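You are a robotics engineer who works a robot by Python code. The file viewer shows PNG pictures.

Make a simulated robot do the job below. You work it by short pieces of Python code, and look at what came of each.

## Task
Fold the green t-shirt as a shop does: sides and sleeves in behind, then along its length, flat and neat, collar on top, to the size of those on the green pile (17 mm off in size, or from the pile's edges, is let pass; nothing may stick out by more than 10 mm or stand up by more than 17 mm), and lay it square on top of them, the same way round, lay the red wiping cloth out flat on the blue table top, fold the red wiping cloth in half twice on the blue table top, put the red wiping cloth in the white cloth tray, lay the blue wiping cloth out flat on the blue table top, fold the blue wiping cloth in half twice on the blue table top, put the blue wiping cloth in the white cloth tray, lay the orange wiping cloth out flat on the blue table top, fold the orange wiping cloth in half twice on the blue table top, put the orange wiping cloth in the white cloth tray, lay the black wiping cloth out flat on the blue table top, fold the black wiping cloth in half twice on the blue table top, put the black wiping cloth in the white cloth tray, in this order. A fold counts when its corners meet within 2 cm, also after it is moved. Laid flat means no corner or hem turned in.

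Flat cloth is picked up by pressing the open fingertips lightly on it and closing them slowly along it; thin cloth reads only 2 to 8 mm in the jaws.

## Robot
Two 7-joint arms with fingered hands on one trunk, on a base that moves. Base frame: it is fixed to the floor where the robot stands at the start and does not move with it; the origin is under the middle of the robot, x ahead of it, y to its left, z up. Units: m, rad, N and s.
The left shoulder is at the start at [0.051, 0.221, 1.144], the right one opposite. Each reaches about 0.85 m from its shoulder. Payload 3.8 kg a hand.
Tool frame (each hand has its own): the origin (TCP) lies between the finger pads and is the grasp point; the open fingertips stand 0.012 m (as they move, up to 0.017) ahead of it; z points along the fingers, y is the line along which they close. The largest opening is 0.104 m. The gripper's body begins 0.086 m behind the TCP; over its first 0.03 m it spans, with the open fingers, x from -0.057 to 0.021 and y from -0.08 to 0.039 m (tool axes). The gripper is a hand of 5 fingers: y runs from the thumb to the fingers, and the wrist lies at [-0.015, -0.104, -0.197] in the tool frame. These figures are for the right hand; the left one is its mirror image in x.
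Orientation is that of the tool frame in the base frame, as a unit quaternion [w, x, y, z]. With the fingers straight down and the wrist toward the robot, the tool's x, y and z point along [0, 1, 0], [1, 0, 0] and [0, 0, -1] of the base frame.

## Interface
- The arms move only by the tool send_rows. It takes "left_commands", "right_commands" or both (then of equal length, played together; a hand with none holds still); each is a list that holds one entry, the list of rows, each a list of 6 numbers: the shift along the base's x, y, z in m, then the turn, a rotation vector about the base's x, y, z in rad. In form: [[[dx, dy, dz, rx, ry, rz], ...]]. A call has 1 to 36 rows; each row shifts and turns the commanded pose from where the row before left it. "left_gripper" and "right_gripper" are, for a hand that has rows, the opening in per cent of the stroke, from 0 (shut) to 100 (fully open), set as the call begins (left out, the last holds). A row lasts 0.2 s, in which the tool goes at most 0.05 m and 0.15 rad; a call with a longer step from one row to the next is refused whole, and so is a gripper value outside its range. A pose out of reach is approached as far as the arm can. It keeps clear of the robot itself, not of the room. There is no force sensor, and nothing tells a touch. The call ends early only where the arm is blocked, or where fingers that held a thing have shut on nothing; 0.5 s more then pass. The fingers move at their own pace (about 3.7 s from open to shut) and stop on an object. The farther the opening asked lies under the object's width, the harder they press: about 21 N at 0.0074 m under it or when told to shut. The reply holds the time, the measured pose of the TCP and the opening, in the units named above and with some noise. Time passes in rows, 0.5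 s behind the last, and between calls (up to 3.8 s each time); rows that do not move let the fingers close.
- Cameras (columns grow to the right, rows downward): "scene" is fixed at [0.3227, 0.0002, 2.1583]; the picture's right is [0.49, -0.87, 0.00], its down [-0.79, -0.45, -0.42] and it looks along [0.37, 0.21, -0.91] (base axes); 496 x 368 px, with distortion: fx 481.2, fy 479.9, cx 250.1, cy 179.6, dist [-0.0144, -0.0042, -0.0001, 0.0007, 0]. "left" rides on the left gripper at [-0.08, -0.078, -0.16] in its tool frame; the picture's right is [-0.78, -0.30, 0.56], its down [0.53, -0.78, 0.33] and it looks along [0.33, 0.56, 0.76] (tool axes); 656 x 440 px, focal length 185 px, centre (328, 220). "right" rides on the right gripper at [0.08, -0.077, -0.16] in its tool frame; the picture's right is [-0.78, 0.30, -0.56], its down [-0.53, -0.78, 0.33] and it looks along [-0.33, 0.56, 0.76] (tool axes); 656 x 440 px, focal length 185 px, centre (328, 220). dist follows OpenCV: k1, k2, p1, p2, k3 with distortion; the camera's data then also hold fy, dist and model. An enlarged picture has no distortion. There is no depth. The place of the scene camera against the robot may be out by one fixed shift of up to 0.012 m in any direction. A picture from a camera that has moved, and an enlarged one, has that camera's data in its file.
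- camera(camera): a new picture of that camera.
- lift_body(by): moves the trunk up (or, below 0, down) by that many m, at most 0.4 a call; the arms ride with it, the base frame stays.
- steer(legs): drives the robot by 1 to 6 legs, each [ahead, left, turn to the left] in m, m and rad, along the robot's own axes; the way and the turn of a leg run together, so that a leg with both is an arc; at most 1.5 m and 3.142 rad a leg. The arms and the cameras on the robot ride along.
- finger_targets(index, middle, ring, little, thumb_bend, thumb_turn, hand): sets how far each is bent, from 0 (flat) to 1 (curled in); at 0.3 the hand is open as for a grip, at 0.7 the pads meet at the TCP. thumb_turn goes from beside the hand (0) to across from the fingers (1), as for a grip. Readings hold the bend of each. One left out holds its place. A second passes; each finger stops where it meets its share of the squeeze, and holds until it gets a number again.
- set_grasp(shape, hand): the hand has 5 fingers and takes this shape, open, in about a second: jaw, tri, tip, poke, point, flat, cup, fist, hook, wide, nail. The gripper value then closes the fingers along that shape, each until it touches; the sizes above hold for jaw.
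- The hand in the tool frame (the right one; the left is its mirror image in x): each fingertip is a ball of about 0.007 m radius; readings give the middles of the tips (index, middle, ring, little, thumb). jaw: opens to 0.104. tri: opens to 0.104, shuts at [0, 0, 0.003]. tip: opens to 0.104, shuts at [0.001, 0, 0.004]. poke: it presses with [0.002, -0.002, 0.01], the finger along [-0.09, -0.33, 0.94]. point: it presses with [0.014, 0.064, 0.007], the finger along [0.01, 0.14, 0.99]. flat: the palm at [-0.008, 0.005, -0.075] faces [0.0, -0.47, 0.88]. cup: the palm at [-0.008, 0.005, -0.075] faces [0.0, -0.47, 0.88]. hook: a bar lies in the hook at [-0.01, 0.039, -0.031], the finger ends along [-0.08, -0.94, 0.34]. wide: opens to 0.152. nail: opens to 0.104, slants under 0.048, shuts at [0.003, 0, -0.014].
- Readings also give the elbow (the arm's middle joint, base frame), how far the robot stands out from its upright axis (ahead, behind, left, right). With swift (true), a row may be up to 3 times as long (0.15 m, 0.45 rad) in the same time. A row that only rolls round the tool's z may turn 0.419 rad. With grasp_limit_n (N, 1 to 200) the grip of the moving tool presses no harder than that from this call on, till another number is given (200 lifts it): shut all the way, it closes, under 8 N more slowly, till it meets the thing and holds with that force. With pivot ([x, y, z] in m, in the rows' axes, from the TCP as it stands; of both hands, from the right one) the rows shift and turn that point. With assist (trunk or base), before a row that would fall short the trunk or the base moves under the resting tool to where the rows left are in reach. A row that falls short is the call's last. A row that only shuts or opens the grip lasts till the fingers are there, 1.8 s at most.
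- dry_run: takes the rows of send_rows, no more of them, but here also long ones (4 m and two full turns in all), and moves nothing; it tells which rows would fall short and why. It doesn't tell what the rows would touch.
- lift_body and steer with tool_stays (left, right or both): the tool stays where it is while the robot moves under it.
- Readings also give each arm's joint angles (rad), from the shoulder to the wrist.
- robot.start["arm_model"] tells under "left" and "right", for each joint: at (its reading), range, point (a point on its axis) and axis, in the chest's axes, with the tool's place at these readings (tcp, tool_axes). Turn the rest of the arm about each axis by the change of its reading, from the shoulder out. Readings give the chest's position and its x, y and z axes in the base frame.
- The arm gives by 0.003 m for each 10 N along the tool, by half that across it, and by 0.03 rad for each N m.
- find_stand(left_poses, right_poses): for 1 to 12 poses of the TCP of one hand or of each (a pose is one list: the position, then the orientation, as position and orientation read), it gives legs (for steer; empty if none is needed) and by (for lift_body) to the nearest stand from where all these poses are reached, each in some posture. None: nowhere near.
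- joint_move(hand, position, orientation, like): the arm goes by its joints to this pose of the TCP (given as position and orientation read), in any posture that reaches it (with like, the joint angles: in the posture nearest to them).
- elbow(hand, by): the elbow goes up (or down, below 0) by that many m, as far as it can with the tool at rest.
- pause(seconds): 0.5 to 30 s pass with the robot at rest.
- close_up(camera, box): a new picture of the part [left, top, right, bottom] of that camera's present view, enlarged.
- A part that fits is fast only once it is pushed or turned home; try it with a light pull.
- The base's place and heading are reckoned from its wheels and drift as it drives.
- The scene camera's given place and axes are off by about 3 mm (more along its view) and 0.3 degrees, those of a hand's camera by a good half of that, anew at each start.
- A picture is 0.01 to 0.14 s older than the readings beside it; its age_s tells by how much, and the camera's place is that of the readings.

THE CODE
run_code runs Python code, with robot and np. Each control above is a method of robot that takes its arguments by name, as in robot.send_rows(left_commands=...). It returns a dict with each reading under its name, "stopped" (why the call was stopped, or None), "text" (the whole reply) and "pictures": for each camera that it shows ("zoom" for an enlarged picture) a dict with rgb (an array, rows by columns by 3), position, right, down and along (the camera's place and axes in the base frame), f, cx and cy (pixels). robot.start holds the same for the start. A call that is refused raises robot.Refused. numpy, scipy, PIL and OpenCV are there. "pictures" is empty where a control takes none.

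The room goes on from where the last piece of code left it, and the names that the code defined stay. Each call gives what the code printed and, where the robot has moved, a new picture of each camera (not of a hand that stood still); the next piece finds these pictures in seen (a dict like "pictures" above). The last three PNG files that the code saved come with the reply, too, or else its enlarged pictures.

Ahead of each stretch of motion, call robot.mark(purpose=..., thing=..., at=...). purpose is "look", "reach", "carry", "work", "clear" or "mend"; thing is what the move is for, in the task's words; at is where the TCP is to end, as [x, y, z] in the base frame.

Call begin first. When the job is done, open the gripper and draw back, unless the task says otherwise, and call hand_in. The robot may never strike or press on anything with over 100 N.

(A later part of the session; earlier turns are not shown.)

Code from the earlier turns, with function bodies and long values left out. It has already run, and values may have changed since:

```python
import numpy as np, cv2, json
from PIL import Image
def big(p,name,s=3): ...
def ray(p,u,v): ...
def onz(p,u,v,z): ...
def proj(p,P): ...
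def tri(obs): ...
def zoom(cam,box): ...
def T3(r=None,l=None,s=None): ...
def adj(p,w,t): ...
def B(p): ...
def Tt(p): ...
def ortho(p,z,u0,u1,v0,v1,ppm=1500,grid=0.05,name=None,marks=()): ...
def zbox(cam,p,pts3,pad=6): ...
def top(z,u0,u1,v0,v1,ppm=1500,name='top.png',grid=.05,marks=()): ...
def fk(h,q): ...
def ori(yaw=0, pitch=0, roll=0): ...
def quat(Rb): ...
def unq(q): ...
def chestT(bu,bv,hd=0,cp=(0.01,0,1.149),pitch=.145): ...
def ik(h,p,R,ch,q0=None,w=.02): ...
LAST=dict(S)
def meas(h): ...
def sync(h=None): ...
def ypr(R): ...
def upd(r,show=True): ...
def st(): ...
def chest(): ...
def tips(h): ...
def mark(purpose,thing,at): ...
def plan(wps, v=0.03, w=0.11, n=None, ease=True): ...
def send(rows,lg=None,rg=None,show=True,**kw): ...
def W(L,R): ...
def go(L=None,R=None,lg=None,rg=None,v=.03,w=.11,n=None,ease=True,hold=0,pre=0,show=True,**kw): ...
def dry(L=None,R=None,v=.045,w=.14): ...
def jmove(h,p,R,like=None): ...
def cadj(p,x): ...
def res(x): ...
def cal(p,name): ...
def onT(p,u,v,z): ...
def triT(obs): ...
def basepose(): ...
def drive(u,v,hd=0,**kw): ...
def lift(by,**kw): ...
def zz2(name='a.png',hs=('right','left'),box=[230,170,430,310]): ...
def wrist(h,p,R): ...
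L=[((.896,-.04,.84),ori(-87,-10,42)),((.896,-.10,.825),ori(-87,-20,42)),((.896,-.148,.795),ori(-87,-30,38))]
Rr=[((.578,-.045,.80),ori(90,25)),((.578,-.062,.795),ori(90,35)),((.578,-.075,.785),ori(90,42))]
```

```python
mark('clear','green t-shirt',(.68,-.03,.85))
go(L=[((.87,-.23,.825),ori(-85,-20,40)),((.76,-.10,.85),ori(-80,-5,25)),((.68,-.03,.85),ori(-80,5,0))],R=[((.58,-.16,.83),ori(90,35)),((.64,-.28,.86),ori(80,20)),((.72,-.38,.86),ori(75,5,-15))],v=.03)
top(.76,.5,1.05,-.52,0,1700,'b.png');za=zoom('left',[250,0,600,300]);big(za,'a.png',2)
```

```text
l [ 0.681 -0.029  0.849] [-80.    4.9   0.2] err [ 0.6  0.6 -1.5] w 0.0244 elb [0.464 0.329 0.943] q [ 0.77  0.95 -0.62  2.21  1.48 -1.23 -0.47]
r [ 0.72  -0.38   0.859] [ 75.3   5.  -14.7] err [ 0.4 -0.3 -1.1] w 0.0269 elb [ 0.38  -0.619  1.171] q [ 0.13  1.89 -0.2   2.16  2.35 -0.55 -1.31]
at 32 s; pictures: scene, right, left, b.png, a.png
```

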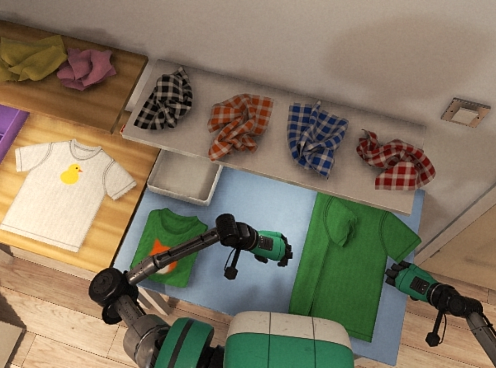

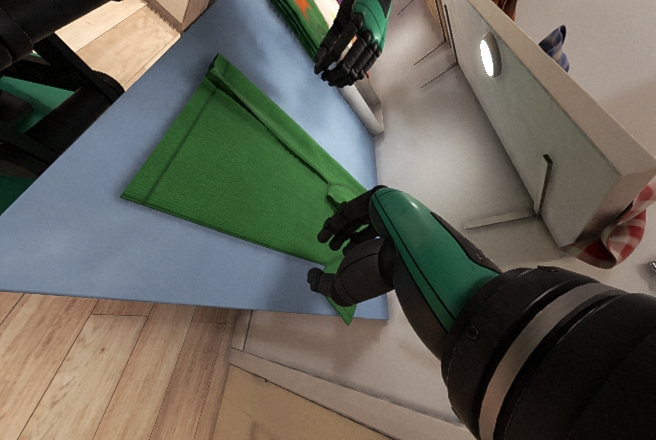

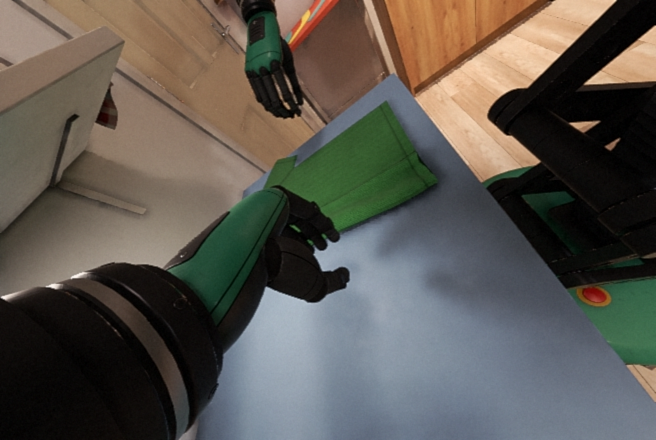

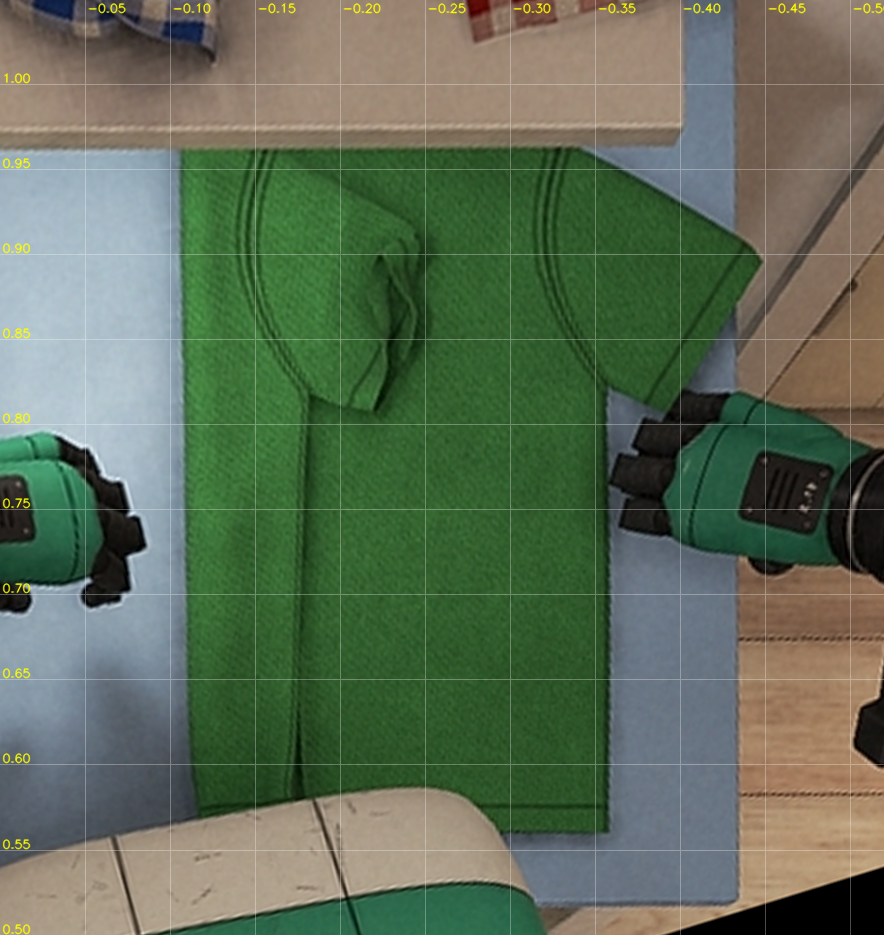

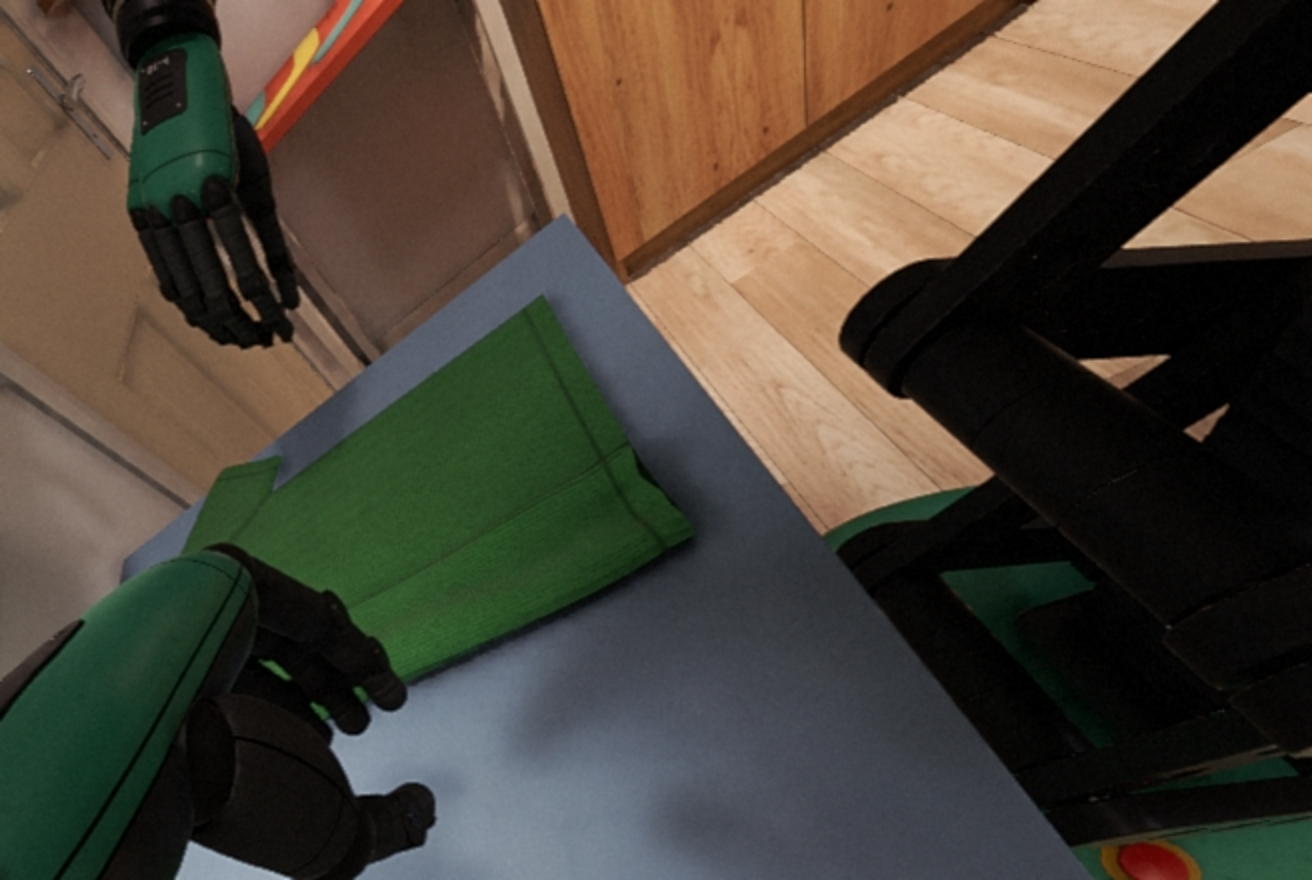

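```python
top(.765,.78,.96,-.32,-.12,4000,'b.png',grid=.02);za=zoom('right',[170,30,400,220]);big(za,'a.png',2)
```

```text
at 32 s; pictures: b.png, a.png
```

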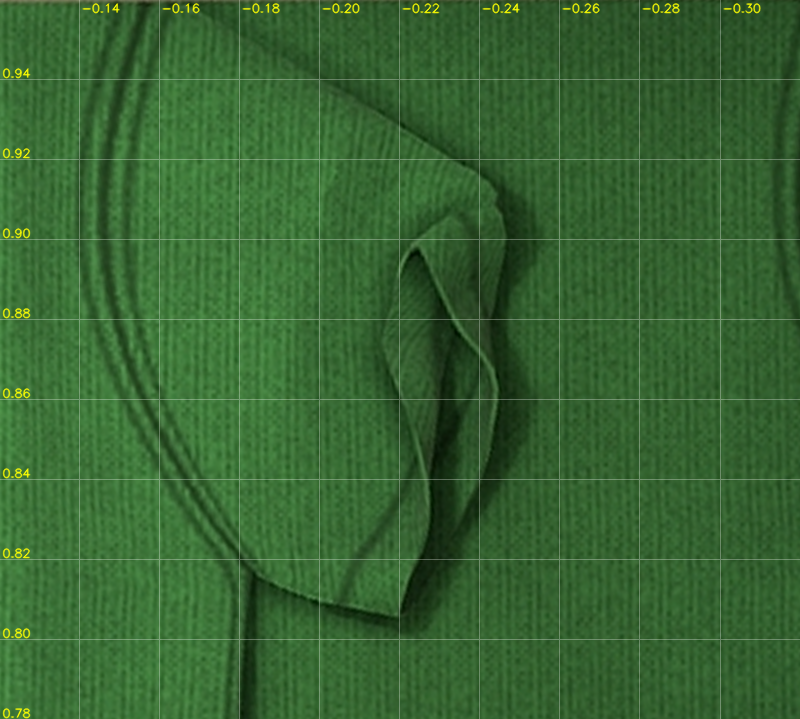

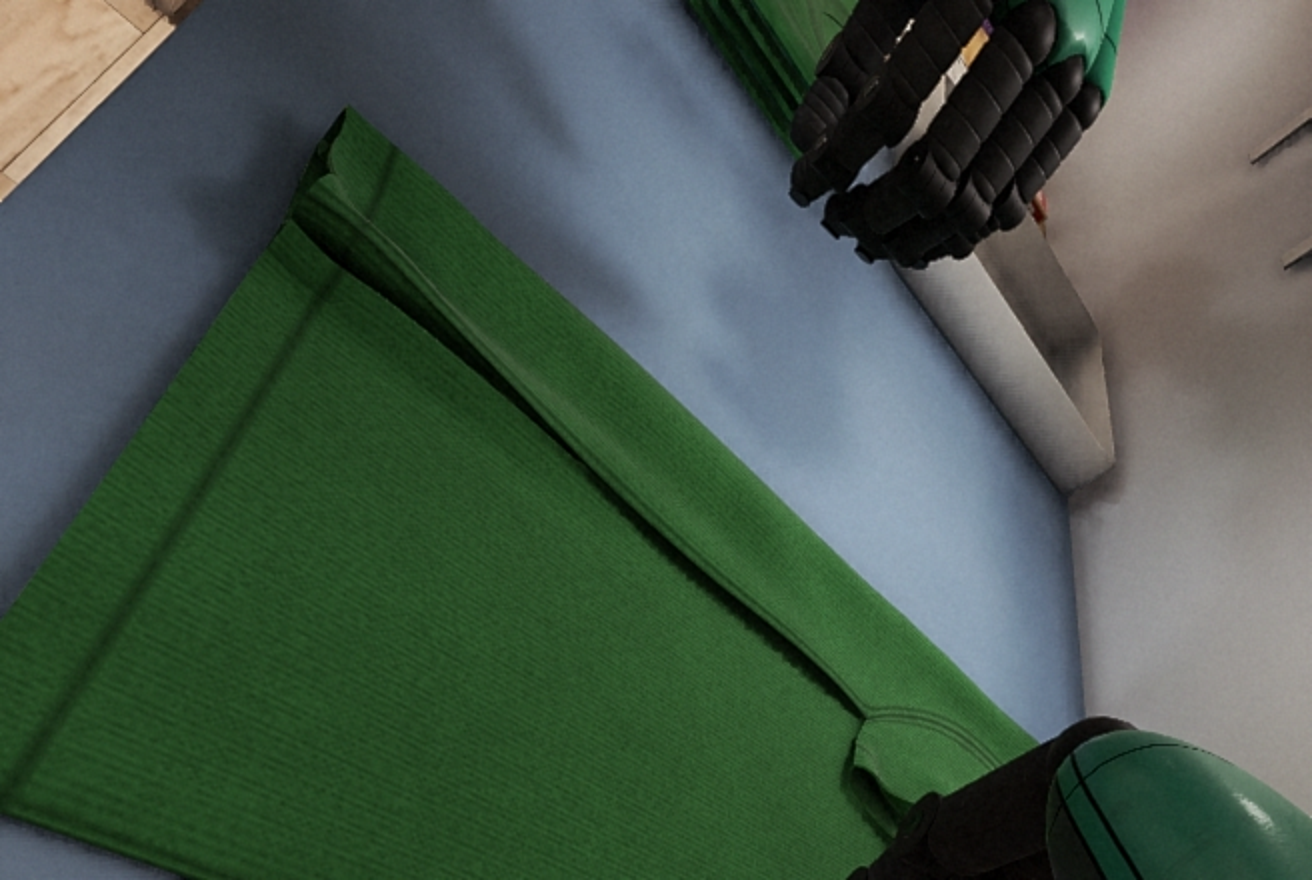

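```python
ch=chest()
for h,p,R in [('left',(.578,-.333,.77),ori(-90,2)),('left',(.578,-.26,.79),ori(-90,45)),('right',(.896,-.42,.77),ori(87,3,-20)),('right',(.896,-.16,.79),ori(87,-33,-36))]:
    print(h,p,*ik(h,p,R,ch,LAST[h+'_joint angles']))
mark('mend','green t-shirt',(.882,-.29,.778))
go(R=[((.80,-.24,.825),ori(85,8,-15)),((.875,-.185,.805),ori(88,10,-12)),((.882,-.185,.780),ori(88,10,-10))],rg=5,v=.025)
print(tips('right'))
go(R=[((.882,-.285,.779),None),((.885,-.33,.81),ori(88,5,-16))],v=.014)
top(.765,.78,.96,-.47,-.09,2500,'b.png',grid=.02);zz2(hs=['right'],box=[200,100,450,330])
```

```text
left (0.578, -0.333, 0.77) [ 1.03   0.086 -1.347  1.83   0.867 -1.169 -0.02 ] 4.902273191015497e-05 [0.564 0.098 0.892] [ 0.593 -0.222  0.963]
left (0.578, -0.26, 0.79) [ 0.548  0.604 -1.079  2.064  1.656 -0.479 -1.089] 1.978746748073317e-05 [0.444 0.247 0.851] [ 0.593 -0.047  0.856]
right (0.896, -0.42, 0.77) [-1.102  2.236  0.76   1.286  2.812 -0.725 -1.989] 0.006529963931248938 [ 0.54  -0.557  1.117] [ 0.829 -0.522  0.963]
right (0.896, -0.16, 0.79) [-1.102  2.516  1.016  1.811  1.148 -0.628 -0.484] 0.055156350845181744 [ 0.592 -0.491  1.136] [ 0.754 -0.238  1.001]
l [ 0.681 -0.029  0.849] [-80.    4.8   0.2] err [ 0.6  0.6 -1.5] w 0.0244 elb [0.465 0.33  0.947] q [ 0.78  0.95 -0.64  2.21  1.48 -1.22 -0.47]
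r [ 0.882 -0.185  0.779] [ 88.  10. -10.] err [ 0.3  0.  -1.1] w 0.0045 elb [ 0.558 -0.455  0.924] q [ 1.04  0.47 -0.76  1.29  1.48 -1.19 -1.18]
[[ 0.877 -0.174  0.776]
 [ 0.894 -0.177  0.778]
 [ 0.911 -0.176  0.784]
 [ 0.923 -0.178  0.8  ]
 [ 0.883 -0.195  0.774]]
l [ 0.68  -0.029  0.849] [-80.    4.8   0.2] err [ 0.5  0.5 -1.5] w 0.0244 elb [0.465 0.33  0.946] q [ 0.78  0.95 -0.64  2.21  1.48 -1.23 -0.47]
r [ 0.886 -0.329  0.809] [ 87.9   5.2 -15.9] err [ 0.8  0.6 -0.8] w 0.0045 elb [ 0.525 -0.525  0.947] q [ 1.01  0.74 -0.64  1.37  1.58 -1.28 -1.34]
at 39 s; pictures: scene, right, b.png, a.png
```

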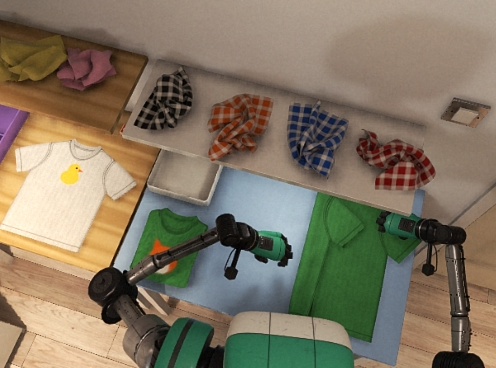

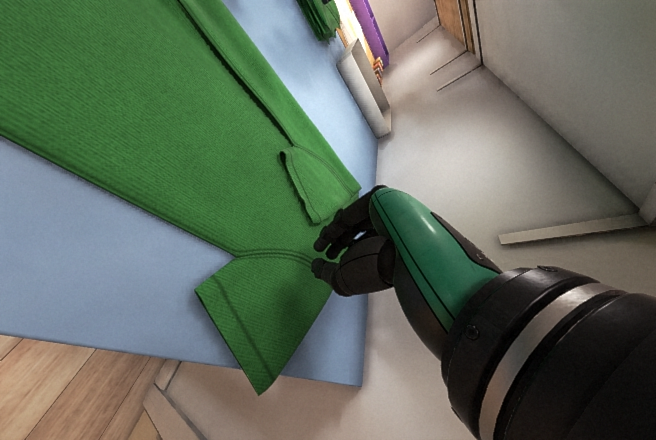

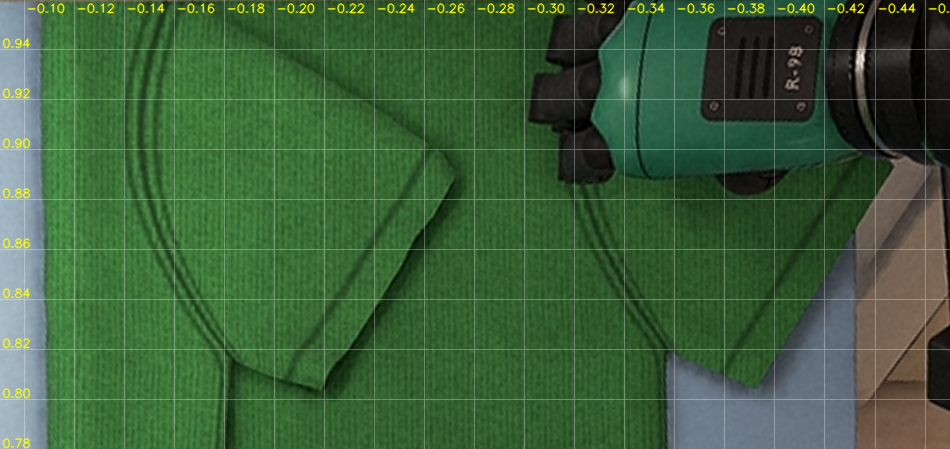

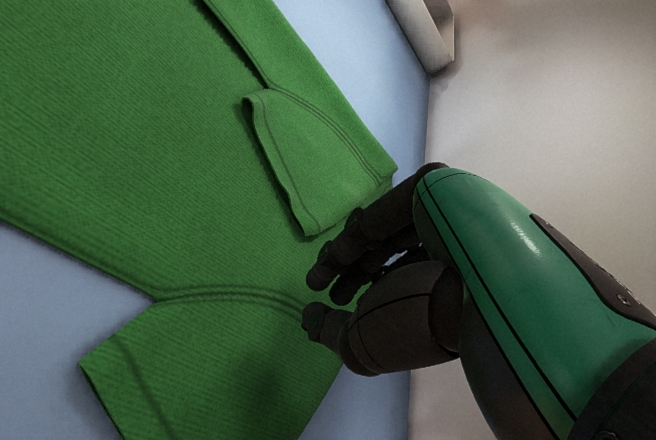

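```python
mark('reach','green t-shirt',(.895,-.407,.77))
go(L=[((.62,-.20,.835),ori(-86,3)),((.578,-.333,.795),ori(-90,2))],R=[((.89,-.37,.81),None),((.894,-.407,.795),ori(87,3,-20))],lg=26,rg=26,v=.035)
zs_=zz2()
for h,z in zip(('right','left'),zs_):
    ortho(z,.758,*((.84,.96,-.48,-.34) if h=='right' else (.52,.64,-.40,-.26)),4000,.02,h+'.png',marks=tips(h))
Image.fromarray(np.hstack([np.array(Image.open(h+'.png'))[:470,:550] for h in('left','right')])).save('a.png')
import os;os.remove('left.png');os.remove('right.png')
```

```text
l [ 0.578 -0.333  0.794] [-90.   2.   0.] err [ 0.4 -0.4 -1.2] w 0.0244 elb [0.555 0.088 0.883] q [ 0.97  0.05 -1.25  1.86  0.84 -1.28 -0.05]
r [ 0.894 -0.407  0.794] [ 87.2   3.1 -19.9] err [-0.  -0.3 -1.2] w 0.0258 elb [ 0.508 -0.541  0.951] q [ 0.97  0.82 -0.57  1.28  1.62 -1.28 -1.54]
at 42 s; pictures: scene, right, left, a.png
```

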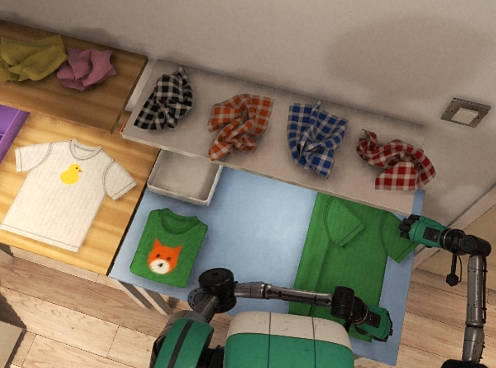

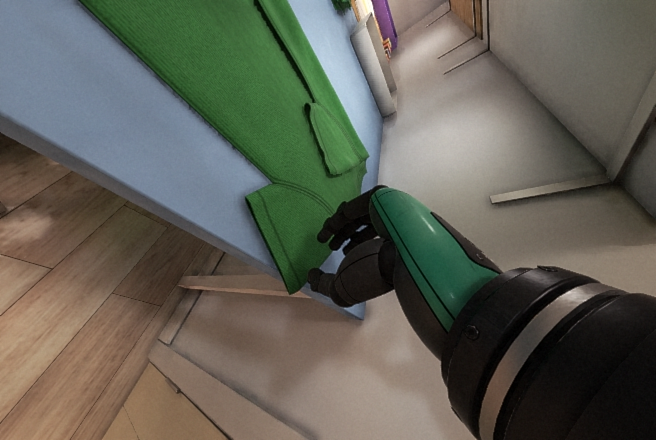

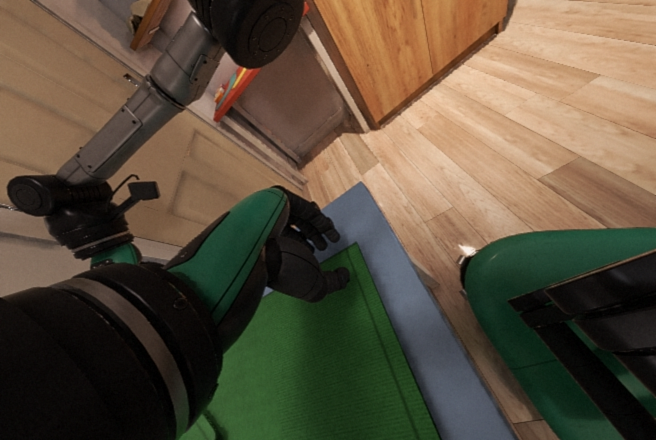

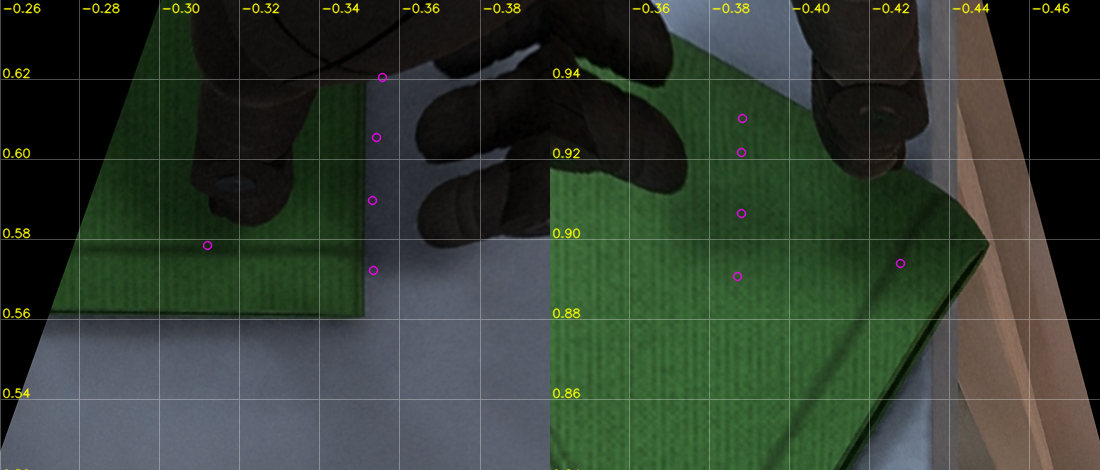

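```python
go(L=[((.577,-.3285,.768),None)],R=[((.896,-.410,.769),None)],v=.009)
mark('work','green t-shirt',(.896,-.399,.769))
go(L=[((.577,-.3175,.768),None)],R=[((.8955,-.399,.769),None)],lg=0,rg=0,n=5,ease=False,hold=2)
go(L=[((.577,-.311,.783),ori(-90,6)),((.577,-.298,.795),ori(-90,14))],R=[((.896,-.382,.80),ori(87,0,-25)),((.896,-.34,.83),ori(87,-5,-32))],v=.015)
zz2()
```

```text
l [ 0.577 -0.329  0.772] [-90.    2.    0.2] err [ 0.2 -0.   4.3] w 0.0258 elb [0.547 0.096 0.876] q [ 0.94  0.08 -1.28  1.85  0.82 -1.23 -0.08]
r [ 0.896 -0.409  0.771] [ 87.3   3.1 -20.1] err [0.2 0.6 2.4] w 0.026 elb [ 0.509 -0.537  0.944] q [ 0.95  0.79 -0.57  1.22  1.61 -1.25 -1.6 ]
l [ 0.577 -0.319  0.772] [-90.    2.5   0.3] err [-0.4 -1.   3.8] w 0.0 elb [0.547 0.107 0.873] q [ 0.93  0.11 -1.27  1.89  0.82 -1.23 -0.08]
r [ 0.895 -0.398  0.771] [ 87.3   3.1 -20.1] err [-0.5  1.   2.2] w 0.0 elb [ 0.508 -0.537  0.945] q [ 0.96  0.8  -0.61  1.25  1.62 -1.23 -1.57]
l [ 0.578 -0.298  0.794] [-90.   14.    0.1] err [ 0.6  0.4 -1.2] w 0.0 elb [0.525 0.158 0.862] q [ 0.84  0.29 -1.19  2.05  0.88 -1.06 -0.16]
r [ 0.897 -0.34   0.829] [ 87.   -4.9 -31.9] err [ 0.6  0.2 -0.7] w 0.0 elb [ 0.502 -0.548  0.952] q [ 0.96  0.85 -0.66  1.63  1.36 -1.1  -1.29]
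at 48 s; pictures: scene, right, left, a.png
```

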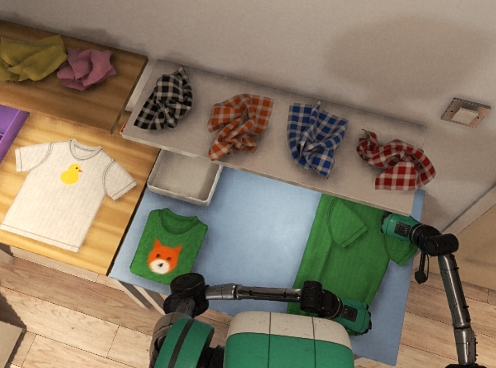

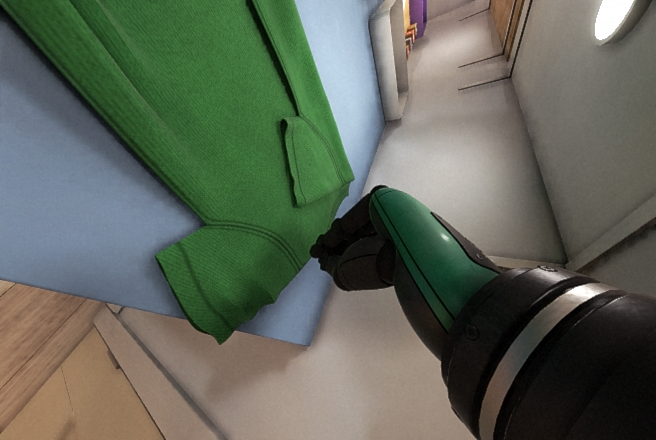

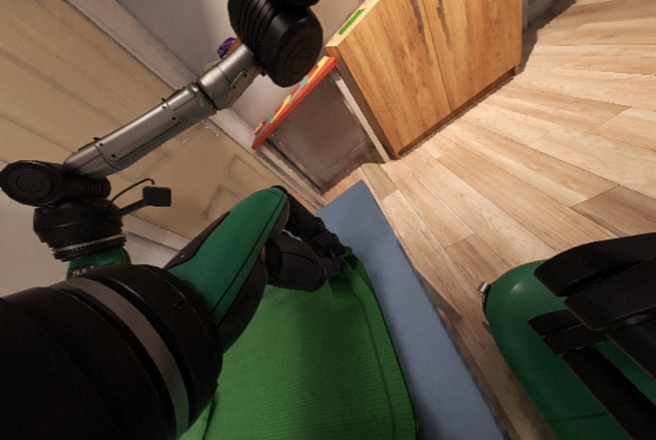

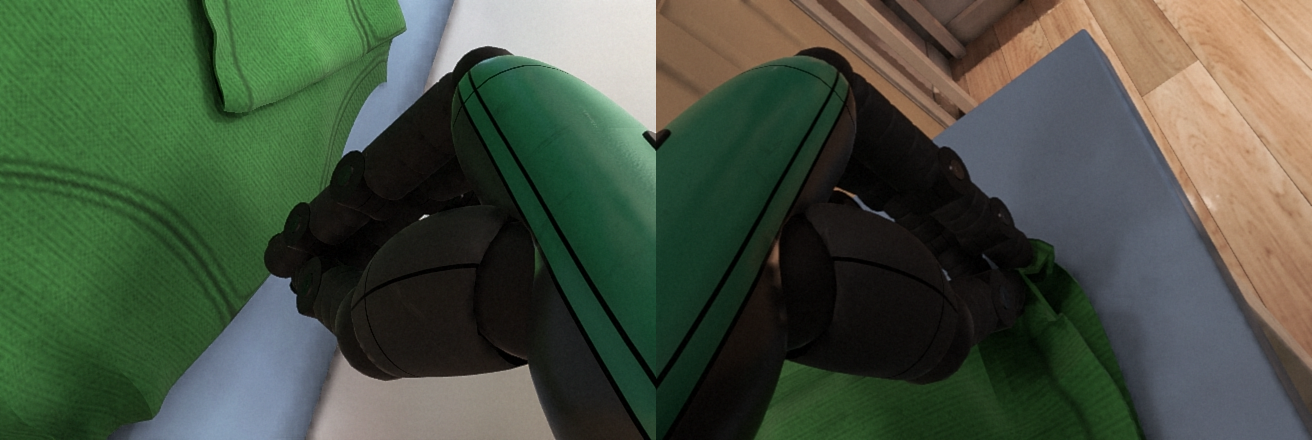

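```python
print(tips('right'),LAST['right_fingertips'],LAST['right_bend'],LAST['left_fingertips'],LAST['left_bend'])
top(.76,.5,1.0,-.5,-.05,1600,'b.png');za=zoom('right',[120,130,400,360]);ortho(za,.758,.76,1.03,-.48,-.1,2200,.02,'a.png')
```

```text
[[ 0.893 -0.339  0.823]
 [ 0.909 -0.337  0.831]
 [ 0.92  -0.337  0.843]
 [ 0.927 -0.333  0.861]
 [ 0.898 -0.34   0.83 ]] [[0.0063, 0.0013, 0.0039], [-0.0119, 0.0035, 0.0047], [-0.0275, 0.0028, 0.0001], [-0.042, 0.0058, -0.0116], [-0.002, -0.0004, -0.0001]] [0.7, 0.71, 0.71, 0.71, 0.74, 1.0] [[-0.006, 0.0032, 0.0043], [0.0106, 0.0034, 0.0051], [0.0275, -0.0002, 0.0003], [0.0425, 0.0013, -0.0123], [0.0017, -0.0082, 0.0027]] [0.7, 0.71, 0.72, 0.72, 0.7, 1.0]
at 48 s; pictures: b.png, a.png
```

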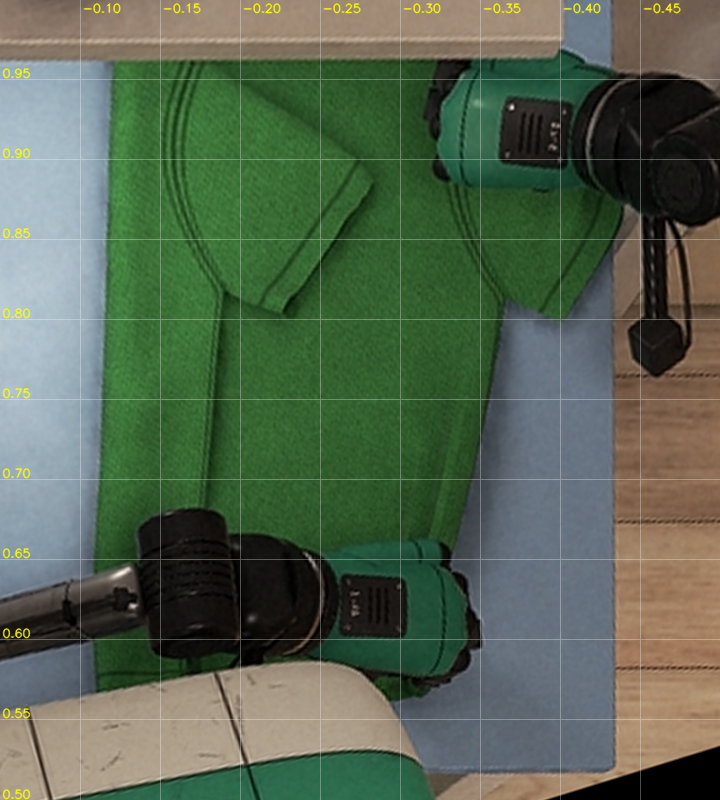

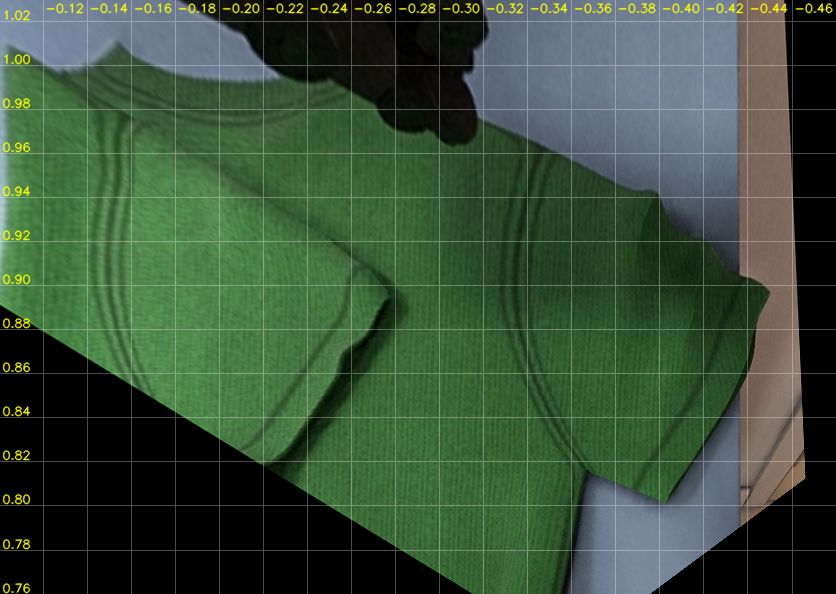

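```python
mark('mend','green t-shirt',(.888,-.406,.769))
go(R=[((.89,-.39,.805),ori(88,2,-12)),((.888,-.406,.785),ori(88,2,-4)),((.888,-.406,.769),None)],rg=34,v=.014)
print(tips('right'))
go(R=[((.8875,-.392,.769),None)],rg=0,n=6,ease=False,hold=2)
print(LAST['right_fingertips'])
mark('work','green t-shirt',(.886,-.35,.815))
go(R=[((.887,-.378,.795),ori(88,0,-14)),((.886,-.35,.815),ori(87,-5,-24))],v=.012)
zz2(hs=['right'])
```

```text
l [ 0.577 -0.298  0.794] [-90.   14.    0.2] err [-0.2  0.4 -0.9] w 0.0 elb [0.525 0.158 0.862] q [ 0.84  0.29 -1.19  2.05  0.88 -1.06 -0.16]
r [ 0.888 -0.406  0.772] [88.3  2.1 -3.9] err [-0.1  0.3  2.6] w 0.0344 elb [ 0.557 -0.503  0.967] q [ 1.17  0.65 -0.69  0.92  1.59 -1.52 -1.53]
[[ 0.884 -0.38   0.768]
 [ 0.9   -0.381  0.769]
 [ 0.915 -0.382  0.774]
 [ 0.931 -0.38   0.787]
 [ 0.888 -0.432  0.768]]
l [ 0.577 -0.298  0.794] [-90.   14.    0.1] err [ 0.1  0.4 -0.9] w 0.0 elb [0.525 0.158 0.862] q [ 0.84  0.29 -1.19  2.05  0.88 -1.06 -0.16]
r [ 0.888 -0.392  0.771] [88.3  2.  -4. ] err [0.5 0.4 1.7] w 0.0 elb [ 0.556 -0.501  0.963] q [ 1.16  0.65 -0.69  0.96  1.58 -1.5  -1.5 ]
[[0.007, -0.002, 0.0035], [-0.01, -0.0008, 0.003], [-0.0266, -0.0003, 0.0009], [-0.0432, 0.0018, -0.0118], [0.0, -0.0139, 0.0023]]
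l [ 0.578 -0.298  0.794] [-90.   14.    0.1] err [ 0.5  0.1 -1. ] w 0.0 elb [0.524 0.158 0.862] q [ 0.84  0.29 -1.19  2.05  0.88 -1.06 -0.16]
r [ 0.886 -0.35   0.814] [ 87.   -4.9 -24. ] err [ 0.   0.3 -0.7] w 0.0 elb [ 0.509 -0.544  0.956] q [ 1.    0.83 -0.68  1.55  1.42 -1.2  -1.28]
at 54 s; pictures: scene, right, a.png
```

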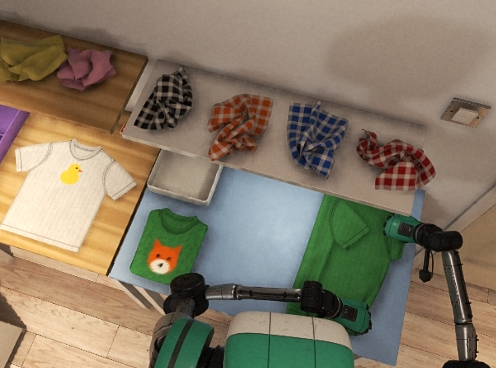

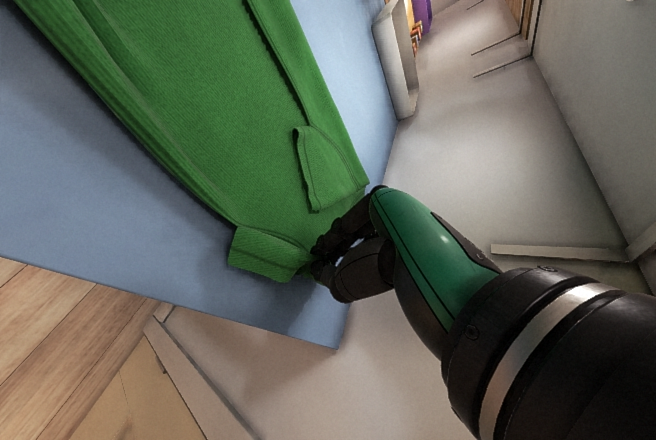

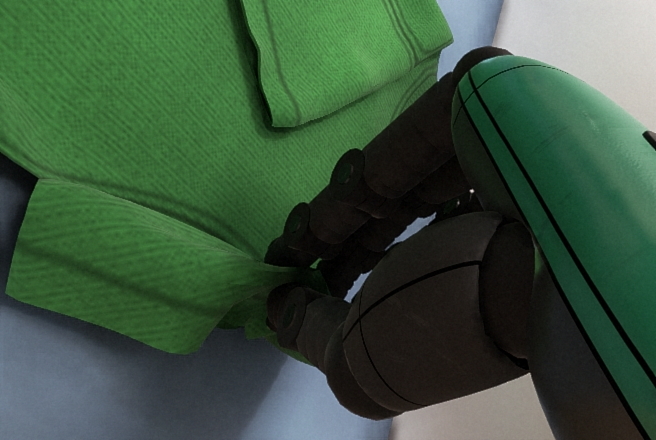

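```python
L=[((.577,-.286,.797),ori(-90,25)),((.578,-.274,.794),ori(-90,35)),((.579,-.264,.786),ori(-90,42))]
Rr=[((.888,-.305,.83),ori(87,-10,-36)),((.891,-.255,.822),ori(87,-20,-38)),((.893,-.213,.797),ori(87,-32,-34))]
print([wrist('right',p,R) for p,R in Rr])
mark('work','green t-shirt',Rr[-1][0])
go(L,Rr,v=.016)
zz2();top(.76,.5,1.0,-.4,0,1600,'b.png')
```

```text
[array([ 0.781, -0.373,  1.014]), array([ 0.78 , -0.291,  1.012]), array([ 0.796, -0.205,  0.998])]
l [ 0.58  -0.264  0.784] [-89.9  41.7   0. ] err [ 0.6 -0.2 -1.5] w 0.0 elb [0.455 0.244 0.856] q [ 0.6   0.6  -1.12  2.06  1.52 -0.48 -0.94]
r [ 0.893 -0.212  0.796] [ 86.8 -31.9 -34.2] err [-0.2  0.5 -0.5] w 0.0 elb [ 0.578 -0.447  0.945] q [ 1.17  0.46 -1.04  1.58  0.74 -1.37 -0.94]
at 57 s; pictures: scene, right, left, a.png, b.png
```

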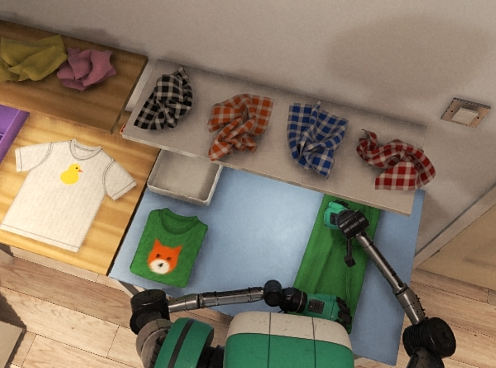

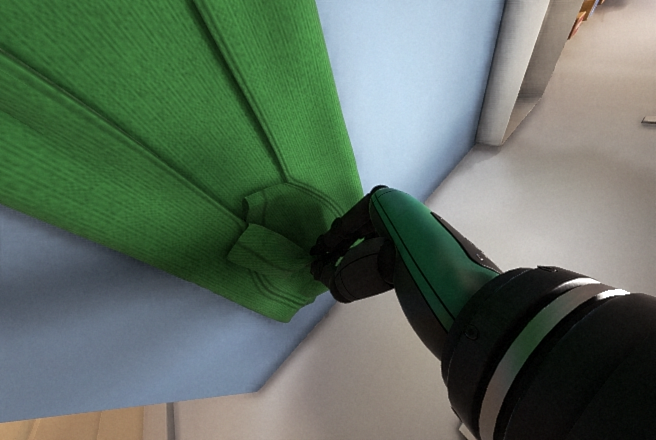

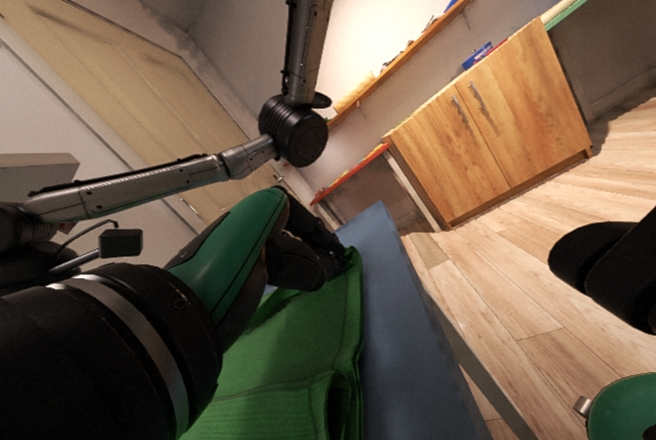

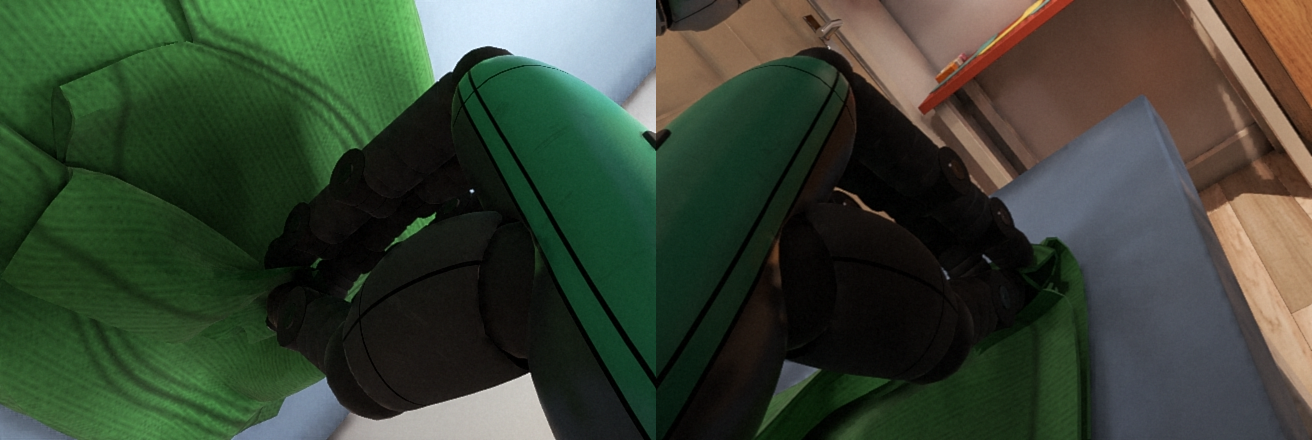

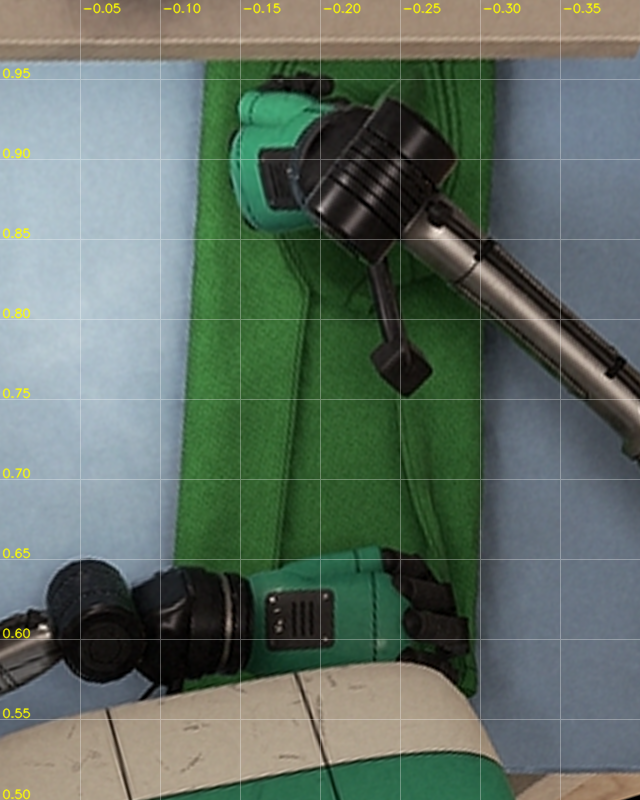

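```python
go(L=[((.580,-.240,.787),None)],R=[((.893,-.204,.796),None)],v=.008,show=False)
mark('clear','green t-shirt',(.62,-.15,.84))
go(L=[((.580,-.228,.788),None),((.581,-.20,.80),None),((.60,-.12,.85),ori(-85,30))],R=[((.893,-.192,.797),None),((.893,-.16,.802),None),((.84,-.17,.84),ori(85,-20,-36))],lg=20,rg=20,v=.015,pre=3)
zz2(box=[200,120,480,400]);top(.765,.5,1.0,-.4,0,1600,'b.png')
```

```text
l [ 0.6   -0.12   0.849] [-85.   29.8   0.1] err [ 0.2 -0.3 -1.4] w 0.0207 elb [0.432 0.353 0.961] q [ 0.69  1.11 -0.9   2.4   1.66 -0.59 -0.69]
r [ 0.84 -0.17  0.84] [ 85.  -20.2 -35.9] err [-0.  -0.1 -0.3] w 0.021 elb [ 0.562 -0.462  0.932] q [ 1.09  0.51 -0.95  1.87  0.74 -1.39 -0.75]
at 63 s; pictures: scene, right, left, a.png, b.png
```

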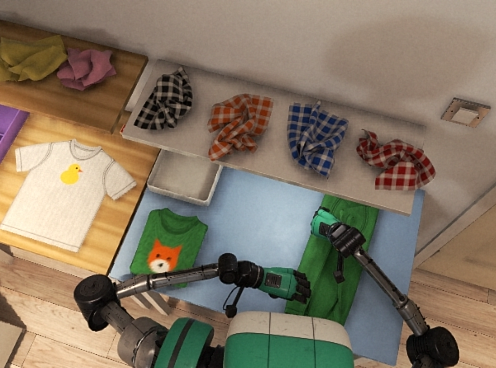

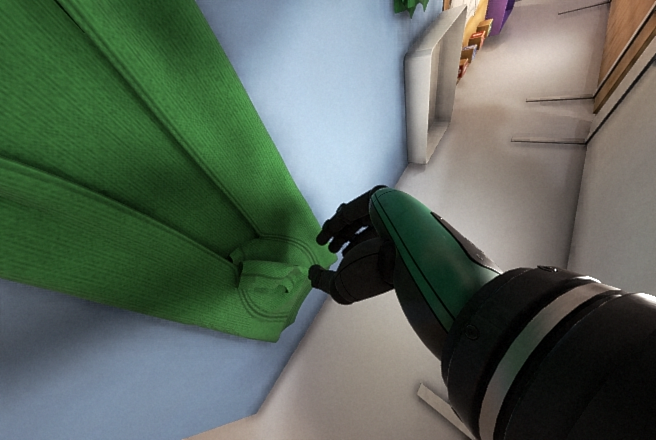

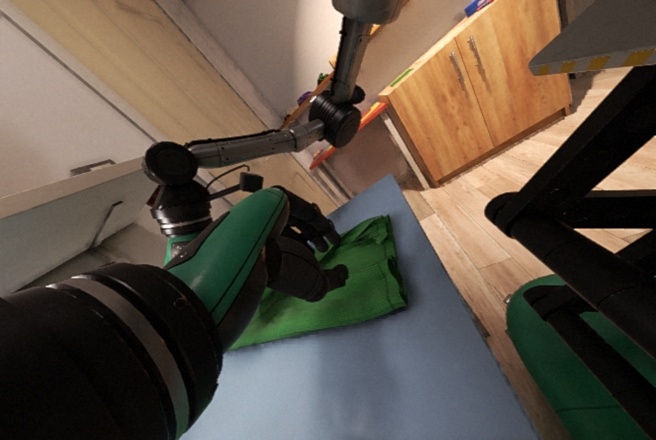

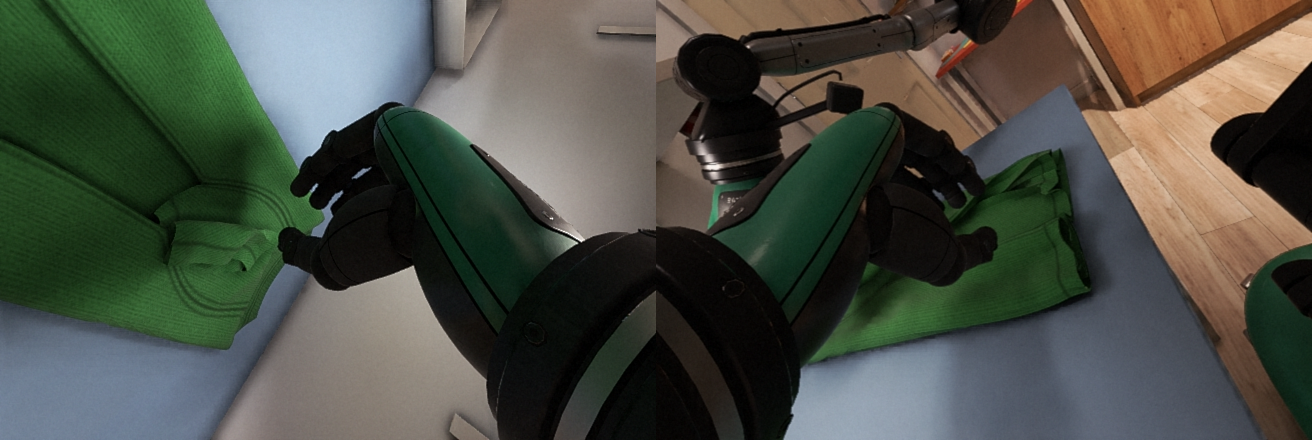

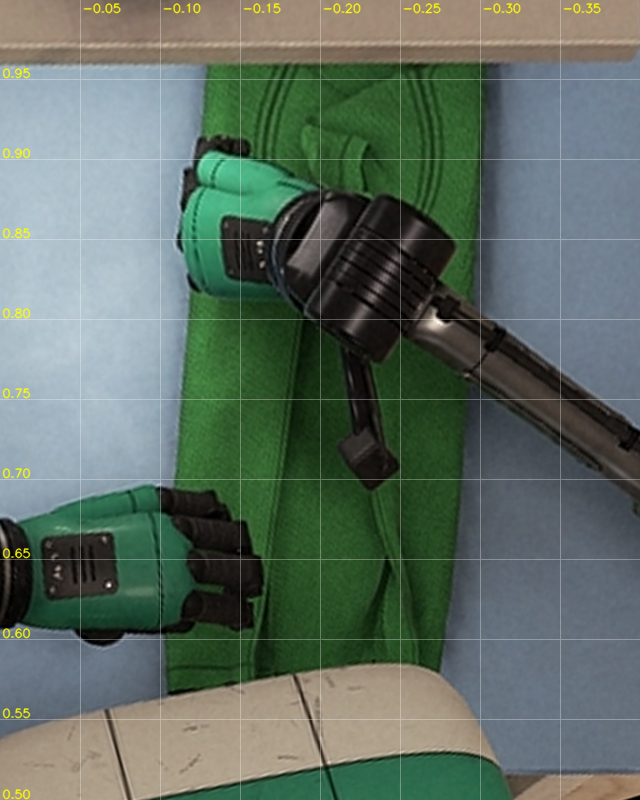

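```python
za=zoom('right',[220,225,340,345]);zb=zoom('left',[320,205,430,320])
Image.fromarray(np.hstack([za['rgb'],zb['rgb']])).save('a.png')
Image.fromarray(np.hstack([ortho(za,.772,.8,1.0,-.32,-.12,3000,.02),ortho(zb,.768,.54,.74,-.30,-.10,3000,.02)])).save('b.png')
```

```text
at 63 s; pictures: a.png, b.png
```

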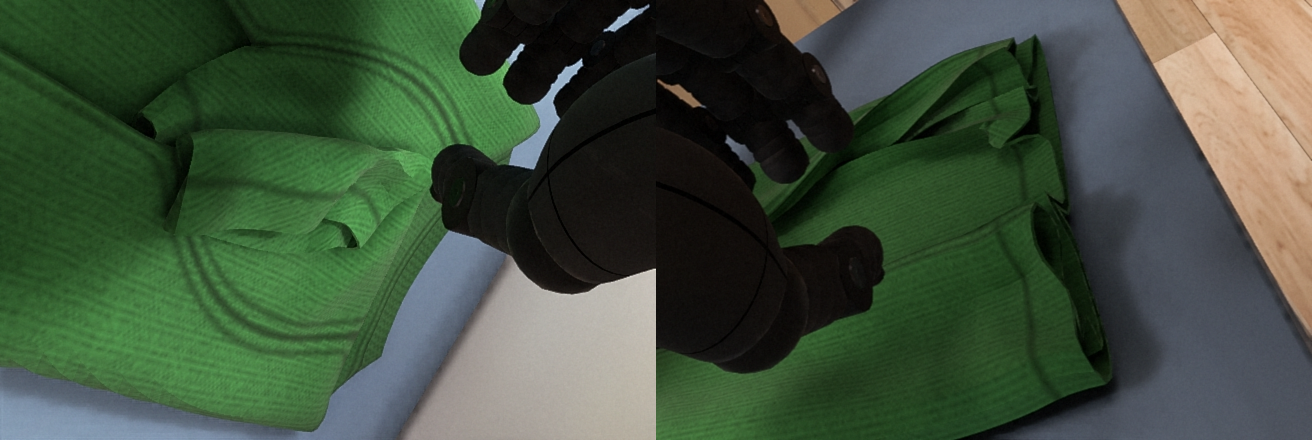

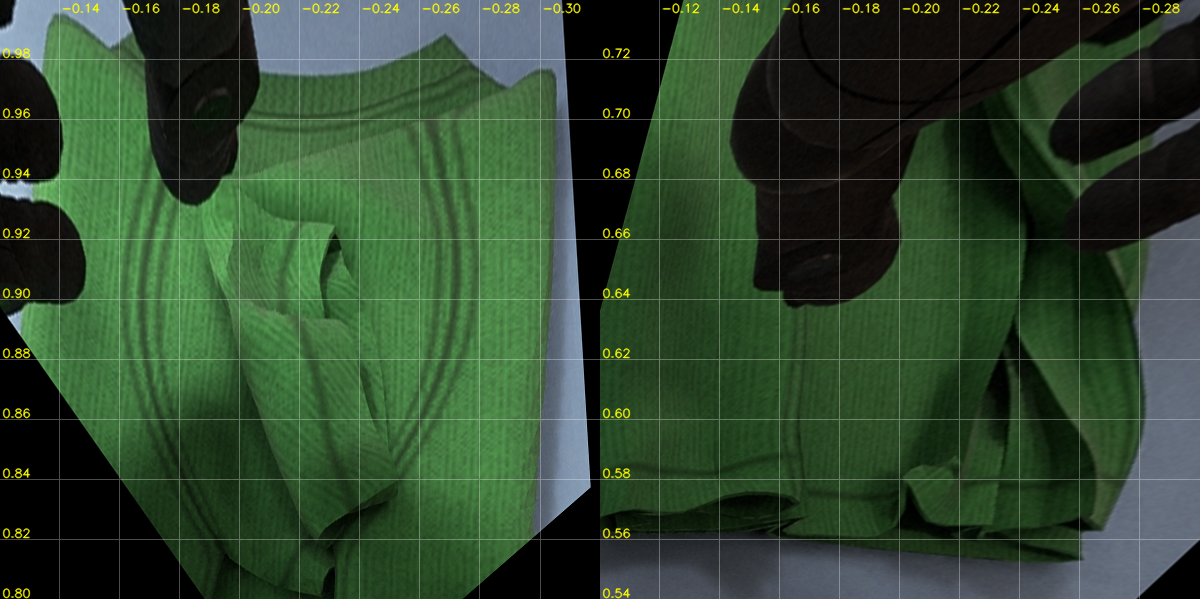

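```python
mark('mend','green t-shirt',(.878,-.135,.786))
go(L=[((.59,-.23,.84),ori(-88,15)),((.586,-.283,.81),ori(-90,8)),((.585,-.285,.784),None)],R=[((.86,-.23,.83),ori(86,-5,-25)),((.876,-.27,.808),ori(88,0,-14)),((.878,-.272,.786),ori(88,0,-10))],lg=4,rg=4,v=.028,show=False)
go(L=[((.585,-.20,.783),None),((.587,-.17,.80),None),((.62,-.03,.86),ori(-75,8))],R=[((.878,-.15,.785),None),((.875,-.125,.80),ori(88,0,-16)),((.78,-.25,.86),ori(70,0,-20))],v=.018)
zz2(box=[180,120,480,400]);top(.765,.5,1.0,-.4,0,1600,'b.png')
```

```text
l [ 0.621 -0.03   0.859] [-74.9   8.1   0.2] err [ 0.8  0.1 -1. ] w 0.0034 elb [0.424 0.378 1.025] q [ 0.92  1.31 -0.87  2.48  1.53 -0.87 -0.28]
r [ 0.78  -0.249  0.86 ] [ 70.3   0.2 -19.9] err [0.1 0.7 0. ] w 0.002 elb [ 0.48  -0.556  0.942] q [ 0.84  0.89 -0.63  2.14  1.09 -1.22 -0.44]
at 70 s; pictures: scene, right, left, a.png, b.png
```

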